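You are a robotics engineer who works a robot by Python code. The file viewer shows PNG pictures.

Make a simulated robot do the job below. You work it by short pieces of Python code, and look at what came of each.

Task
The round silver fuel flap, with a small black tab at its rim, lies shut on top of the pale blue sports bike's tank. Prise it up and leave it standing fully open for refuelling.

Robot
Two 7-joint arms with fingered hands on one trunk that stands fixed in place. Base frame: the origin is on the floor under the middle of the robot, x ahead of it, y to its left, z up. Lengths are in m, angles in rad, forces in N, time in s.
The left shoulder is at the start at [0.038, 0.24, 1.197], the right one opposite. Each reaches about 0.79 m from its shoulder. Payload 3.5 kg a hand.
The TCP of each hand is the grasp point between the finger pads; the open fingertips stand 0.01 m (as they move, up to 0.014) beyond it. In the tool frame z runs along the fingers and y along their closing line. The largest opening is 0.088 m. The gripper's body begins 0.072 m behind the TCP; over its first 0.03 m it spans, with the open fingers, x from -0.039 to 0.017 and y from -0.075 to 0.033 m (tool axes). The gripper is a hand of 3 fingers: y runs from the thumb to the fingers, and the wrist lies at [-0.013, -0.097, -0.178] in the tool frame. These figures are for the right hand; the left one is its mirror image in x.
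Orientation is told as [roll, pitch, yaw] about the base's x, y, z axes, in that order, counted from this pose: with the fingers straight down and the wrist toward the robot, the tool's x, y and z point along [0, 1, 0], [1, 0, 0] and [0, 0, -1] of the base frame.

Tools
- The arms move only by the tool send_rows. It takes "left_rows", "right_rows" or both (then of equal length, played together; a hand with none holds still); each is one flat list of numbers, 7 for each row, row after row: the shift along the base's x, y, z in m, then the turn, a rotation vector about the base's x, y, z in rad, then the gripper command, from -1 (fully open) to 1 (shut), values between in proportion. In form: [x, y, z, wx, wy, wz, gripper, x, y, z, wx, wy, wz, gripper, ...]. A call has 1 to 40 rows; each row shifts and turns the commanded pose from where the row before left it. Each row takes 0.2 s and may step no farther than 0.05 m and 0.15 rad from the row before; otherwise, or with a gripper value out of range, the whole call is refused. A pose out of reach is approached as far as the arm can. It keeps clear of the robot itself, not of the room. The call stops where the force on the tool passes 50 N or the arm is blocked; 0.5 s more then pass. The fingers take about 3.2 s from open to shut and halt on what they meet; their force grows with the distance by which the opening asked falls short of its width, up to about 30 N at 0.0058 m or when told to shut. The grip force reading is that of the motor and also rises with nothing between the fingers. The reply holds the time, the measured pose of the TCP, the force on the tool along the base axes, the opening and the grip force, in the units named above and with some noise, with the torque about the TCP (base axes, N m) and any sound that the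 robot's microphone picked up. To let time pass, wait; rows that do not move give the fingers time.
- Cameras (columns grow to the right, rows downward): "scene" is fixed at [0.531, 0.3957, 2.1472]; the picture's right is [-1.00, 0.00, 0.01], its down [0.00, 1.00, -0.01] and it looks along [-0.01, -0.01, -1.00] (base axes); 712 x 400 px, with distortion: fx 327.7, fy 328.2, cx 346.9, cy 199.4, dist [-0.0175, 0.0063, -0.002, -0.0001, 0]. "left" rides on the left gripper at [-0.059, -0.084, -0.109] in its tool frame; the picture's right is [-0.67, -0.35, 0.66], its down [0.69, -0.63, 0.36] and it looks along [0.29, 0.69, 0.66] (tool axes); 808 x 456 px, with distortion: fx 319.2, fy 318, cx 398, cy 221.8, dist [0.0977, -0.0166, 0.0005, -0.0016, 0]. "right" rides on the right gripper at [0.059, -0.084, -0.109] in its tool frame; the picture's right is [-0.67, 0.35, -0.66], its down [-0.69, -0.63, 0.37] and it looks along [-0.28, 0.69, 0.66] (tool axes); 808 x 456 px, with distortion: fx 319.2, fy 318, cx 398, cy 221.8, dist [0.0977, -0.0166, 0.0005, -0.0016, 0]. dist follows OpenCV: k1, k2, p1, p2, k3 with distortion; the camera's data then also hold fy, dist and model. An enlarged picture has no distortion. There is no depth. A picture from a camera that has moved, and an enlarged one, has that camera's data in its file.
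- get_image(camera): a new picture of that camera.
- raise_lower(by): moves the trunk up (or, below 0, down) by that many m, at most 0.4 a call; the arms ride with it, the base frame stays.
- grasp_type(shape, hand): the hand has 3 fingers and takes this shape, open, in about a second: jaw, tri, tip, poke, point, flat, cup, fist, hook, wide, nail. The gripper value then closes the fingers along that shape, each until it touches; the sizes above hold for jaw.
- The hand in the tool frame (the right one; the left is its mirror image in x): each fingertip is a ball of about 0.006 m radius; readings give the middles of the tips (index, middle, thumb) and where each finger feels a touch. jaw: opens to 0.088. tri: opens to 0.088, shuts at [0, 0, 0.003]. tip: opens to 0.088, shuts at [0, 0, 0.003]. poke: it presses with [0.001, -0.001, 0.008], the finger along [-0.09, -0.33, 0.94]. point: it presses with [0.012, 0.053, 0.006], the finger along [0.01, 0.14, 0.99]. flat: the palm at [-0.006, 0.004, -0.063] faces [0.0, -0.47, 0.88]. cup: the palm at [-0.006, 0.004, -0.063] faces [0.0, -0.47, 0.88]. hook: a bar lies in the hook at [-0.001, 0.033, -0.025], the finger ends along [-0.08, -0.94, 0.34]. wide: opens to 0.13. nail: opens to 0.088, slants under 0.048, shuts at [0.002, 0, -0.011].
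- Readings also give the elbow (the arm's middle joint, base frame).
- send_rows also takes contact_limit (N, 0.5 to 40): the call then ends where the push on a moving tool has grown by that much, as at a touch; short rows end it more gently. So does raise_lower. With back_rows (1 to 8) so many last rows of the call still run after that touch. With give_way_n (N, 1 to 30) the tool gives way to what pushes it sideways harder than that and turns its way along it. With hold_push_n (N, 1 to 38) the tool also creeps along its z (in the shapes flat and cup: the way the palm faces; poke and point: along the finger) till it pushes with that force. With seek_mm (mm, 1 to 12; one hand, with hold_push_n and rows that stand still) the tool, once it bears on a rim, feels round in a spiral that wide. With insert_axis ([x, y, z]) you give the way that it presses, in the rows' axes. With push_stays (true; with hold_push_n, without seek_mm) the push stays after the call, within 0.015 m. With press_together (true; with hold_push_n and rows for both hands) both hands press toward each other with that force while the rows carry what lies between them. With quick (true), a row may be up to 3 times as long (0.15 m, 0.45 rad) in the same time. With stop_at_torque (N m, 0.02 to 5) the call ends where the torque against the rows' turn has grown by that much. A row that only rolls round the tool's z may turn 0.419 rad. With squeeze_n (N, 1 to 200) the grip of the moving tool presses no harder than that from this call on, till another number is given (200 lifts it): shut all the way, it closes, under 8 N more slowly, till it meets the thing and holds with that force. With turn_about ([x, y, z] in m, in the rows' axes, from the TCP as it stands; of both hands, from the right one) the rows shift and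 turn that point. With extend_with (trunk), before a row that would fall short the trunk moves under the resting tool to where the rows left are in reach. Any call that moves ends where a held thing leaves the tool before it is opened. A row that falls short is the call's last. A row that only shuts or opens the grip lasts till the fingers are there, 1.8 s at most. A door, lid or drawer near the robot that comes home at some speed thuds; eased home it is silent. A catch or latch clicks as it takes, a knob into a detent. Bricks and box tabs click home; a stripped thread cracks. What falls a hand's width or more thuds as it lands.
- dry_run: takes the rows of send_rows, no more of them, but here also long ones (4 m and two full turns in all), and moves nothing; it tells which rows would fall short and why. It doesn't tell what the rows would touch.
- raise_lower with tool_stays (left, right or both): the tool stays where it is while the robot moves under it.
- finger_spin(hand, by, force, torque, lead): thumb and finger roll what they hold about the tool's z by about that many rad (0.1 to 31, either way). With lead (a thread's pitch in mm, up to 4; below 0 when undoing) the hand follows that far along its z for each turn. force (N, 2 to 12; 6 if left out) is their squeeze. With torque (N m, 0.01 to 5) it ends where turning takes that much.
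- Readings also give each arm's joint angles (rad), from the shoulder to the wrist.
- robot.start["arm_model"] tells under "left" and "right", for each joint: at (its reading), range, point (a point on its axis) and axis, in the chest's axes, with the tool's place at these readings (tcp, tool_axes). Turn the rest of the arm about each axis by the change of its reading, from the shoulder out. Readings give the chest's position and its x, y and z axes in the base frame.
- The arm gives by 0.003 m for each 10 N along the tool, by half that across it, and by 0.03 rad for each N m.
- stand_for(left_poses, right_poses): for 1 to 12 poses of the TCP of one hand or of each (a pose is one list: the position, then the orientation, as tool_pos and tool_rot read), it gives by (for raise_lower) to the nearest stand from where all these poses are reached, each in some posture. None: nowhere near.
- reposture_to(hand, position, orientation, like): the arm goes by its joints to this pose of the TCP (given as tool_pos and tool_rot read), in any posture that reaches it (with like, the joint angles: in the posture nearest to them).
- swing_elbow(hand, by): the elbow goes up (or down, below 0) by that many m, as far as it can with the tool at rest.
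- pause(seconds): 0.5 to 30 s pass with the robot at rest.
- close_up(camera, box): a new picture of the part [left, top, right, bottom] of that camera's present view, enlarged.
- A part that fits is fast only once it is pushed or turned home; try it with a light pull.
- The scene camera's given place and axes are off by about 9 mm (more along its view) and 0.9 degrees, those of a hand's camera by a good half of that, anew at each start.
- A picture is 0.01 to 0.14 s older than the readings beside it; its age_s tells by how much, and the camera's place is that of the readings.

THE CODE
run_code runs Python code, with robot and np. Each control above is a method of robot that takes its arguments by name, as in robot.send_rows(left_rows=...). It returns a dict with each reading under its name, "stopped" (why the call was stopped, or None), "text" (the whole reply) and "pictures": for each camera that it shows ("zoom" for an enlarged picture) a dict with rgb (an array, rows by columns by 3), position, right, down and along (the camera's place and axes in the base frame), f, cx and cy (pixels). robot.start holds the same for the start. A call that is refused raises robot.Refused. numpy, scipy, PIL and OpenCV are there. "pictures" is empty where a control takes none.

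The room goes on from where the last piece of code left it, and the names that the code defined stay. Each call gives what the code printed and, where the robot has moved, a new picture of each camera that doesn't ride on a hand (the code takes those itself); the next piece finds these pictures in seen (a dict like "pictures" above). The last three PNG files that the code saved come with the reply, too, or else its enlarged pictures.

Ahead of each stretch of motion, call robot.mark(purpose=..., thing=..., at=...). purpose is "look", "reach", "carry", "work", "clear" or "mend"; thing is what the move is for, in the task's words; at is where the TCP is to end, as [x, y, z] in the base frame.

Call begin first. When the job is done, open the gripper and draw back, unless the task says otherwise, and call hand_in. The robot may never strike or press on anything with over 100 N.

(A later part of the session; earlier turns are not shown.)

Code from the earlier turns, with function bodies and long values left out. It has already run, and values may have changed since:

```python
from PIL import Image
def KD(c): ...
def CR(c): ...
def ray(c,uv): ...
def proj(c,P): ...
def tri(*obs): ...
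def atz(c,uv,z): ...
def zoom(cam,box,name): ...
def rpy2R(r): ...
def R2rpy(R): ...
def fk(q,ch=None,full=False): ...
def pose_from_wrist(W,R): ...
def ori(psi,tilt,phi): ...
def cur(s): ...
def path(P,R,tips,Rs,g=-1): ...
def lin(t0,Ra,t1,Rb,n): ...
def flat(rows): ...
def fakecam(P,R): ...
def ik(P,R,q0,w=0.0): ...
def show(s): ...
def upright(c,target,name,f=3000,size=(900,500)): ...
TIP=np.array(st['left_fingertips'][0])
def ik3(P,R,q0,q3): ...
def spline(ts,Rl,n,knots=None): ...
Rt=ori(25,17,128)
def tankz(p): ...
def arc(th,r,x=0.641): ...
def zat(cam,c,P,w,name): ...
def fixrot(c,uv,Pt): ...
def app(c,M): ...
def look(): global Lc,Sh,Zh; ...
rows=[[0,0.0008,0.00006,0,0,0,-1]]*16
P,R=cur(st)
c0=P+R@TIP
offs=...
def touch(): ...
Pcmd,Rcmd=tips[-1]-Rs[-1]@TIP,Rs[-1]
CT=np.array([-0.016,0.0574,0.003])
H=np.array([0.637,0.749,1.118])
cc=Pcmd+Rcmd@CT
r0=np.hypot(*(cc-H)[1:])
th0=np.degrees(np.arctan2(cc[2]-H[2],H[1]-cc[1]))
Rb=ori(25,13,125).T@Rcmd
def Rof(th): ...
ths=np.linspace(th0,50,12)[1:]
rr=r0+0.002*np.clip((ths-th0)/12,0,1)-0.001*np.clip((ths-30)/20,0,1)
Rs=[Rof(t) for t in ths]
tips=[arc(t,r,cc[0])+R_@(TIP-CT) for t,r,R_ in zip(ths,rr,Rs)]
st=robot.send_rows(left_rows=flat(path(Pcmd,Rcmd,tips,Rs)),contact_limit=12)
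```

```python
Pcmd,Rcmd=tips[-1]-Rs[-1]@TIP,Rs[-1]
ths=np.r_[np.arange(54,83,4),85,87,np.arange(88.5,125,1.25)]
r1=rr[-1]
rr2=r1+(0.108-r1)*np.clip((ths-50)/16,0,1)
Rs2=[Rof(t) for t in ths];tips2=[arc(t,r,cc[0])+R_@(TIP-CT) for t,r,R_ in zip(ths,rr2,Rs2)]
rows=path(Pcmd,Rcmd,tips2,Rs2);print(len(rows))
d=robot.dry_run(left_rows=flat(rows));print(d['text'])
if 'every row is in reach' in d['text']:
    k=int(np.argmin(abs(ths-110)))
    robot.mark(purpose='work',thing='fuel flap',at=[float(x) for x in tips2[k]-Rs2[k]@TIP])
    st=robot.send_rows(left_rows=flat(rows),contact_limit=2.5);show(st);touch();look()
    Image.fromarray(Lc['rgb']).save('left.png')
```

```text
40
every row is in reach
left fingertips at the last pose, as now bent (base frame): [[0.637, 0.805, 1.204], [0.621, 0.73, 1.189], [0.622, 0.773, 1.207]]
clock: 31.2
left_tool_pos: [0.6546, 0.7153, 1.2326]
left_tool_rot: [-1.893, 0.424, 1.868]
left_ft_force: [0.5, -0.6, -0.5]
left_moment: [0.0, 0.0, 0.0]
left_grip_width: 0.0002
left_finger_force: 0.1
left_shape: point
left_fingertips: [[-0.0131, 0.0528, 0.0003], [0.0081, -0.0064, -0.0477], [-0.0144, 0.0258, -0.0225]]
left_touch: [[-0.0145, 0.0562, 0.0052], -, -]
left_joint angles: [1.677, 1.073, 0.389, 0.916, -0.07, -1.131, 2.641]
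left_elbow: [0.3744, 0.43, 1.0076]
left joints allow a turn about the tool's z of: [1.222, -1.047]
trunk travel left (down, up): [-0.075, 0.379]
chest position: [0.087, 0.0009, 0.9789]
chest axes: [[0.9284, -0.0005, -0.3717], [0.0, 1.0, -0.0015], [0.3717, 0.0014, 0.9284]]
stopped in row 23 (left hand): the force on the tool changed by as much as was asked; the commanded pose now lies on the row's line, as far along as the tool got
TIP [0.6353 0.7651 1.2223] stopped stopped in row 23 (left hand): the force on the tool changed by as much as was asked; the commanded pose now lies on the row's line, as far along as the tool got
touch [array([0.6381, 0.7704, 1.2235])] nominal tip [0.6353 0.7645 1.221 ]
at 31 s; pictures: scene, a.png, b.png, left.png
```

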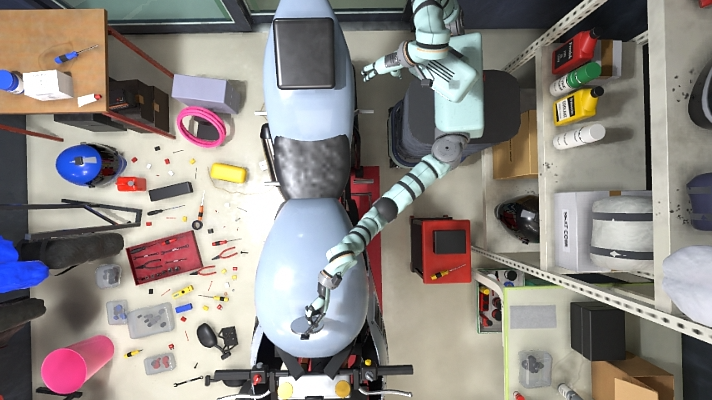

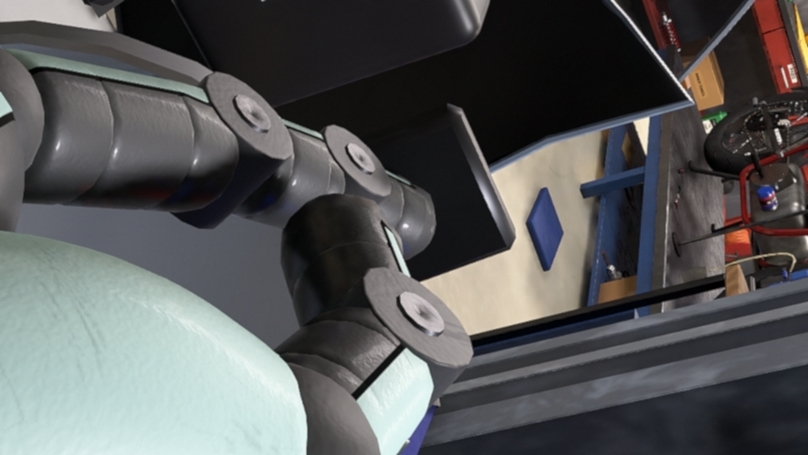

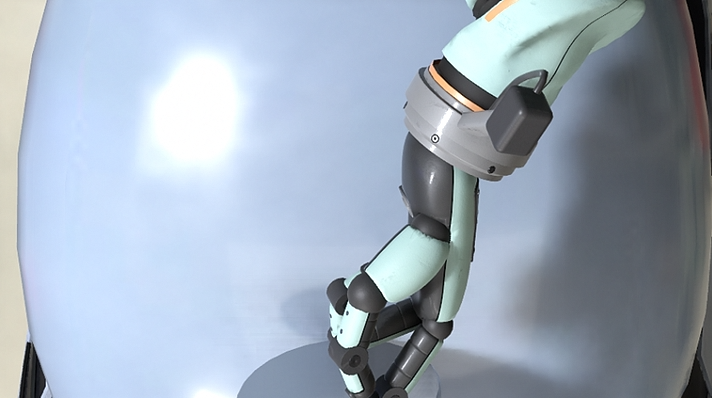

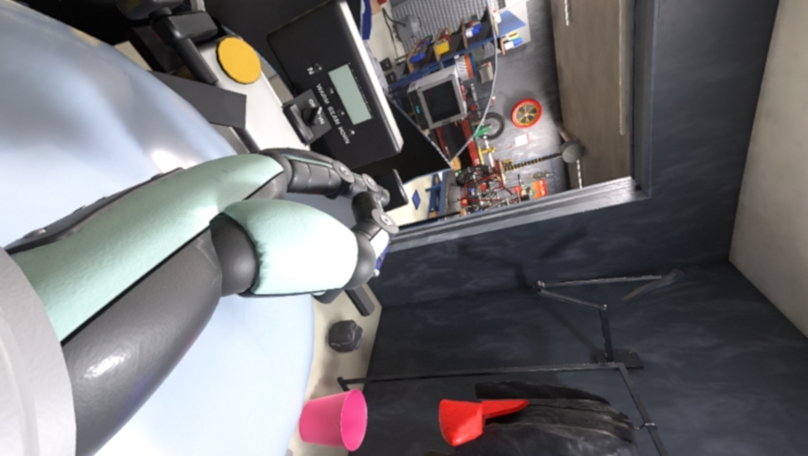

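```python
P,R=cur(st)
tg=np.array([0,np.sin(np.radians(103)),np.cos(np.radians(103))])
robot.mark(purpose='work',thing='fuel flap',at=[float(x) for x in P+tg*0.002])
rows=[list(tg*0.0008)+[0,0,0,-1]]*3+[[0,0,0,0,0,0,-1]]*3
st=robot.send_rows(left_rows=flat(rows),contact_limit=6);show(st);touch()
Sh=zoom('scene',[260,285,360,350],'b.png')
```

```text
clock: 32.6
left_tool_pos: [0.6564, 0.7172, 1.2338]
left_tool_rot: [-1.899, 0.429, 1.864]
left_ft_force: [0.6, -1.7, 1.3]
left_mean force: [0.01, -2.22, 0.61]
left_moment: [-0.01, 0.0, 0.0]
left_grip_width: 0.0805
left_finger_force: 0.0
left_shape: point
left_fingertips: [[-0.011, 0.0517, -0.0001], [0.0081, -0.0064, -0.0477], [-0.0144, 0.0258, -0.0225]]
left_touch: [[-0.0143, 0.0555, 0.0049], -, -]
left_joint angles: [1.676, 1.075, 0.391, 0.911, -0.073, -1.121, 2.646]
left_elbow: [0.3752, 0.4289, 1.0068]
left joints allow a turn about the tool's z of: [1.222, -1.047]
trunk travel left (down, up): [-0.075, 0.379]
chest position: [0.087, 0.0004, 0.9789]
chest axes: [[0.9284, -0.0005, -0.3717], [0.0001, 1.0, -0.0011], [0.3717, 0.001, 0.9284]]
TIP [0.6381 0.7653 1.2217] stopped None
touch [array([0.64  , 0.7715, 1.2245])] nominal tip [0.6373 0.7664 1.2219]
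at 33 s; pictures: scene, b.png
```

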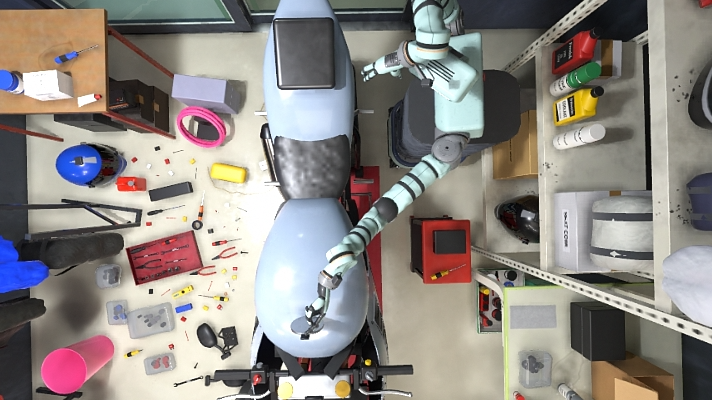

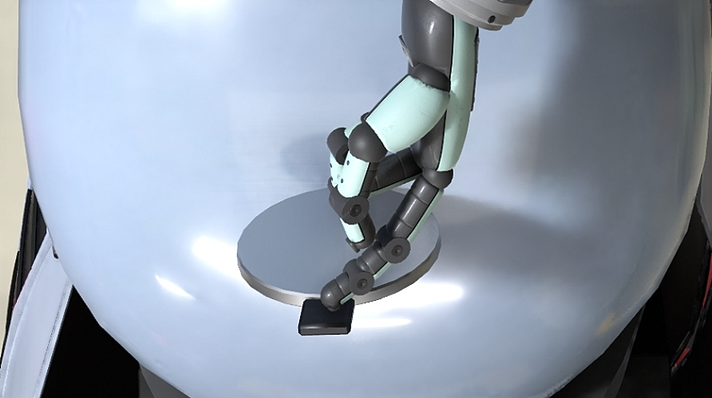

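```python
Sheld=Sh
P,R=cur(st)
steps=[(0,-0.004,0.001),(-0.002,-0.010,0.002),(-0.006,-0.018,0.003),(-0.012,-0.026,0.003),(-0.016,-0.028,0.003),(-0.018,-0.028,0.003),(-0.016,-0.024,0.002),(-0.010,-0.014,0.001)]
rows=[list(s)+[0,0,0,-1] for s in steps]
d=robot.dry_run(left_rows=flat(rows));print(d['text'])
if 'every row is in reach' in d['text']:
    robot.mark(purpose='clear',thing='fuel flap',at=[float(x) for x in P+np.sum(steps,0)])
    st=robot.send_rows(left_rows=flat(rows));show(st)
    import time;time.sleep(2)
    Sh=zoom('scene',[260,285,360,350],'b.png')
    Lc=robot.get_image(camera='left')['pictures']['left'];Image.fromarray(Lc['rgb']).save('left.png')
    for c in (Sheld,Sh):
        col=c['rgb'][:,320:330].mean((1,2));print('tab end row',np.where(col[:360]<70)[0].max())
```

```text
every row is in reach
left fingertips at the last pose, as now bent (base frame): [[0.557, 0.613, 1.24], [0.539, 0.539, 1.232], [0.542, 0.583, 1.246]]
clock: 34.7
left_tool_pos: [0.5738, 0.565, 1.2525]
left_tool_rot: [-1.899, 0.429, 1.864]
left_ft_force: [0.4, 0.9, -1.4]
left_moment: [0.02, 0.02, 0.0]
left_grip_width: 0.0
left_finger_force: 0.1
left_shape: point
left_fingertips: [[-0.0103, 0.0528, 0.0006], [0.0081, -0.0064, -0.0477], [-0.0144, 0.0258, -0.0225]]
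left_joint angles: [1.607, 0.75, 0.508, 1.703, -0.005, -1.796, 2.616]
left_elbow: [0.4159, 0.3605, 0.9506]
left joints allow a turn about the tool's z of: [2.967, -2.094]
trunk travel left (down, up): [-0.075, 0.379]
chest position: [0.087, 0.0008, 0.9786]
chest axes: [[0.9282, -0.0005, -0.3721], [0.0, 1.0, -0.0014], [0.3721, 0.0013, 0.9282]]
TIP [0.5561 0.6141 1.2396] stopped None
tab end row 334
tab end row 334
at 35 s; pictures: scene, b.png, left.png
```

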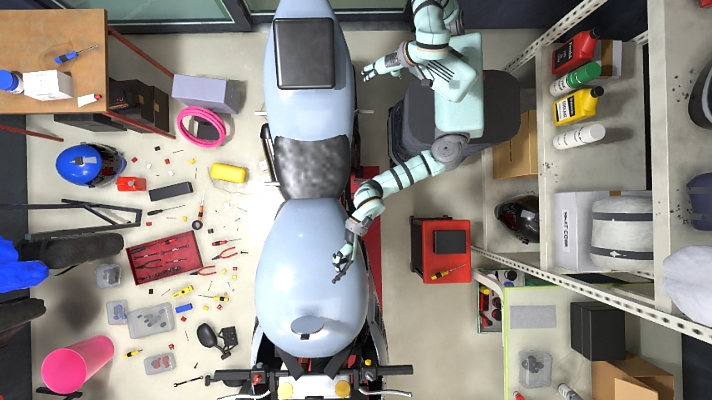

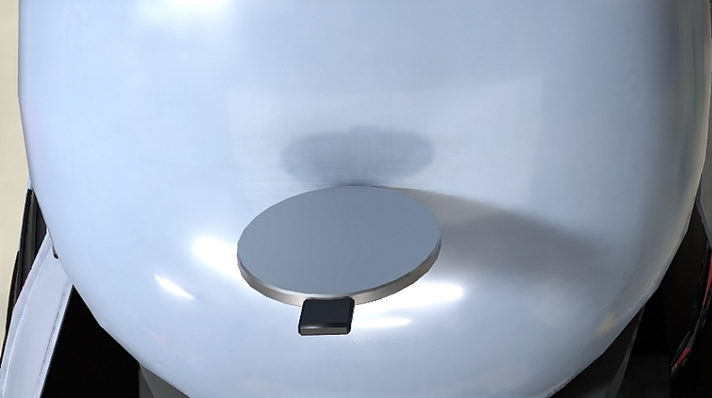

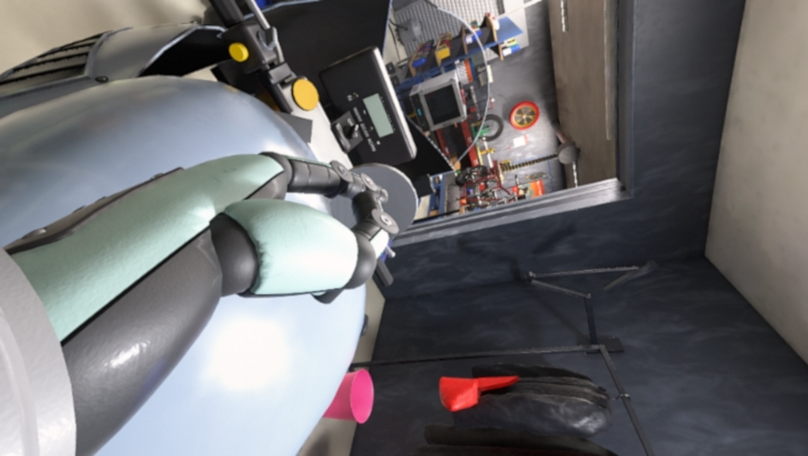

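Request:
hand_in()

```text
Handed in.
```

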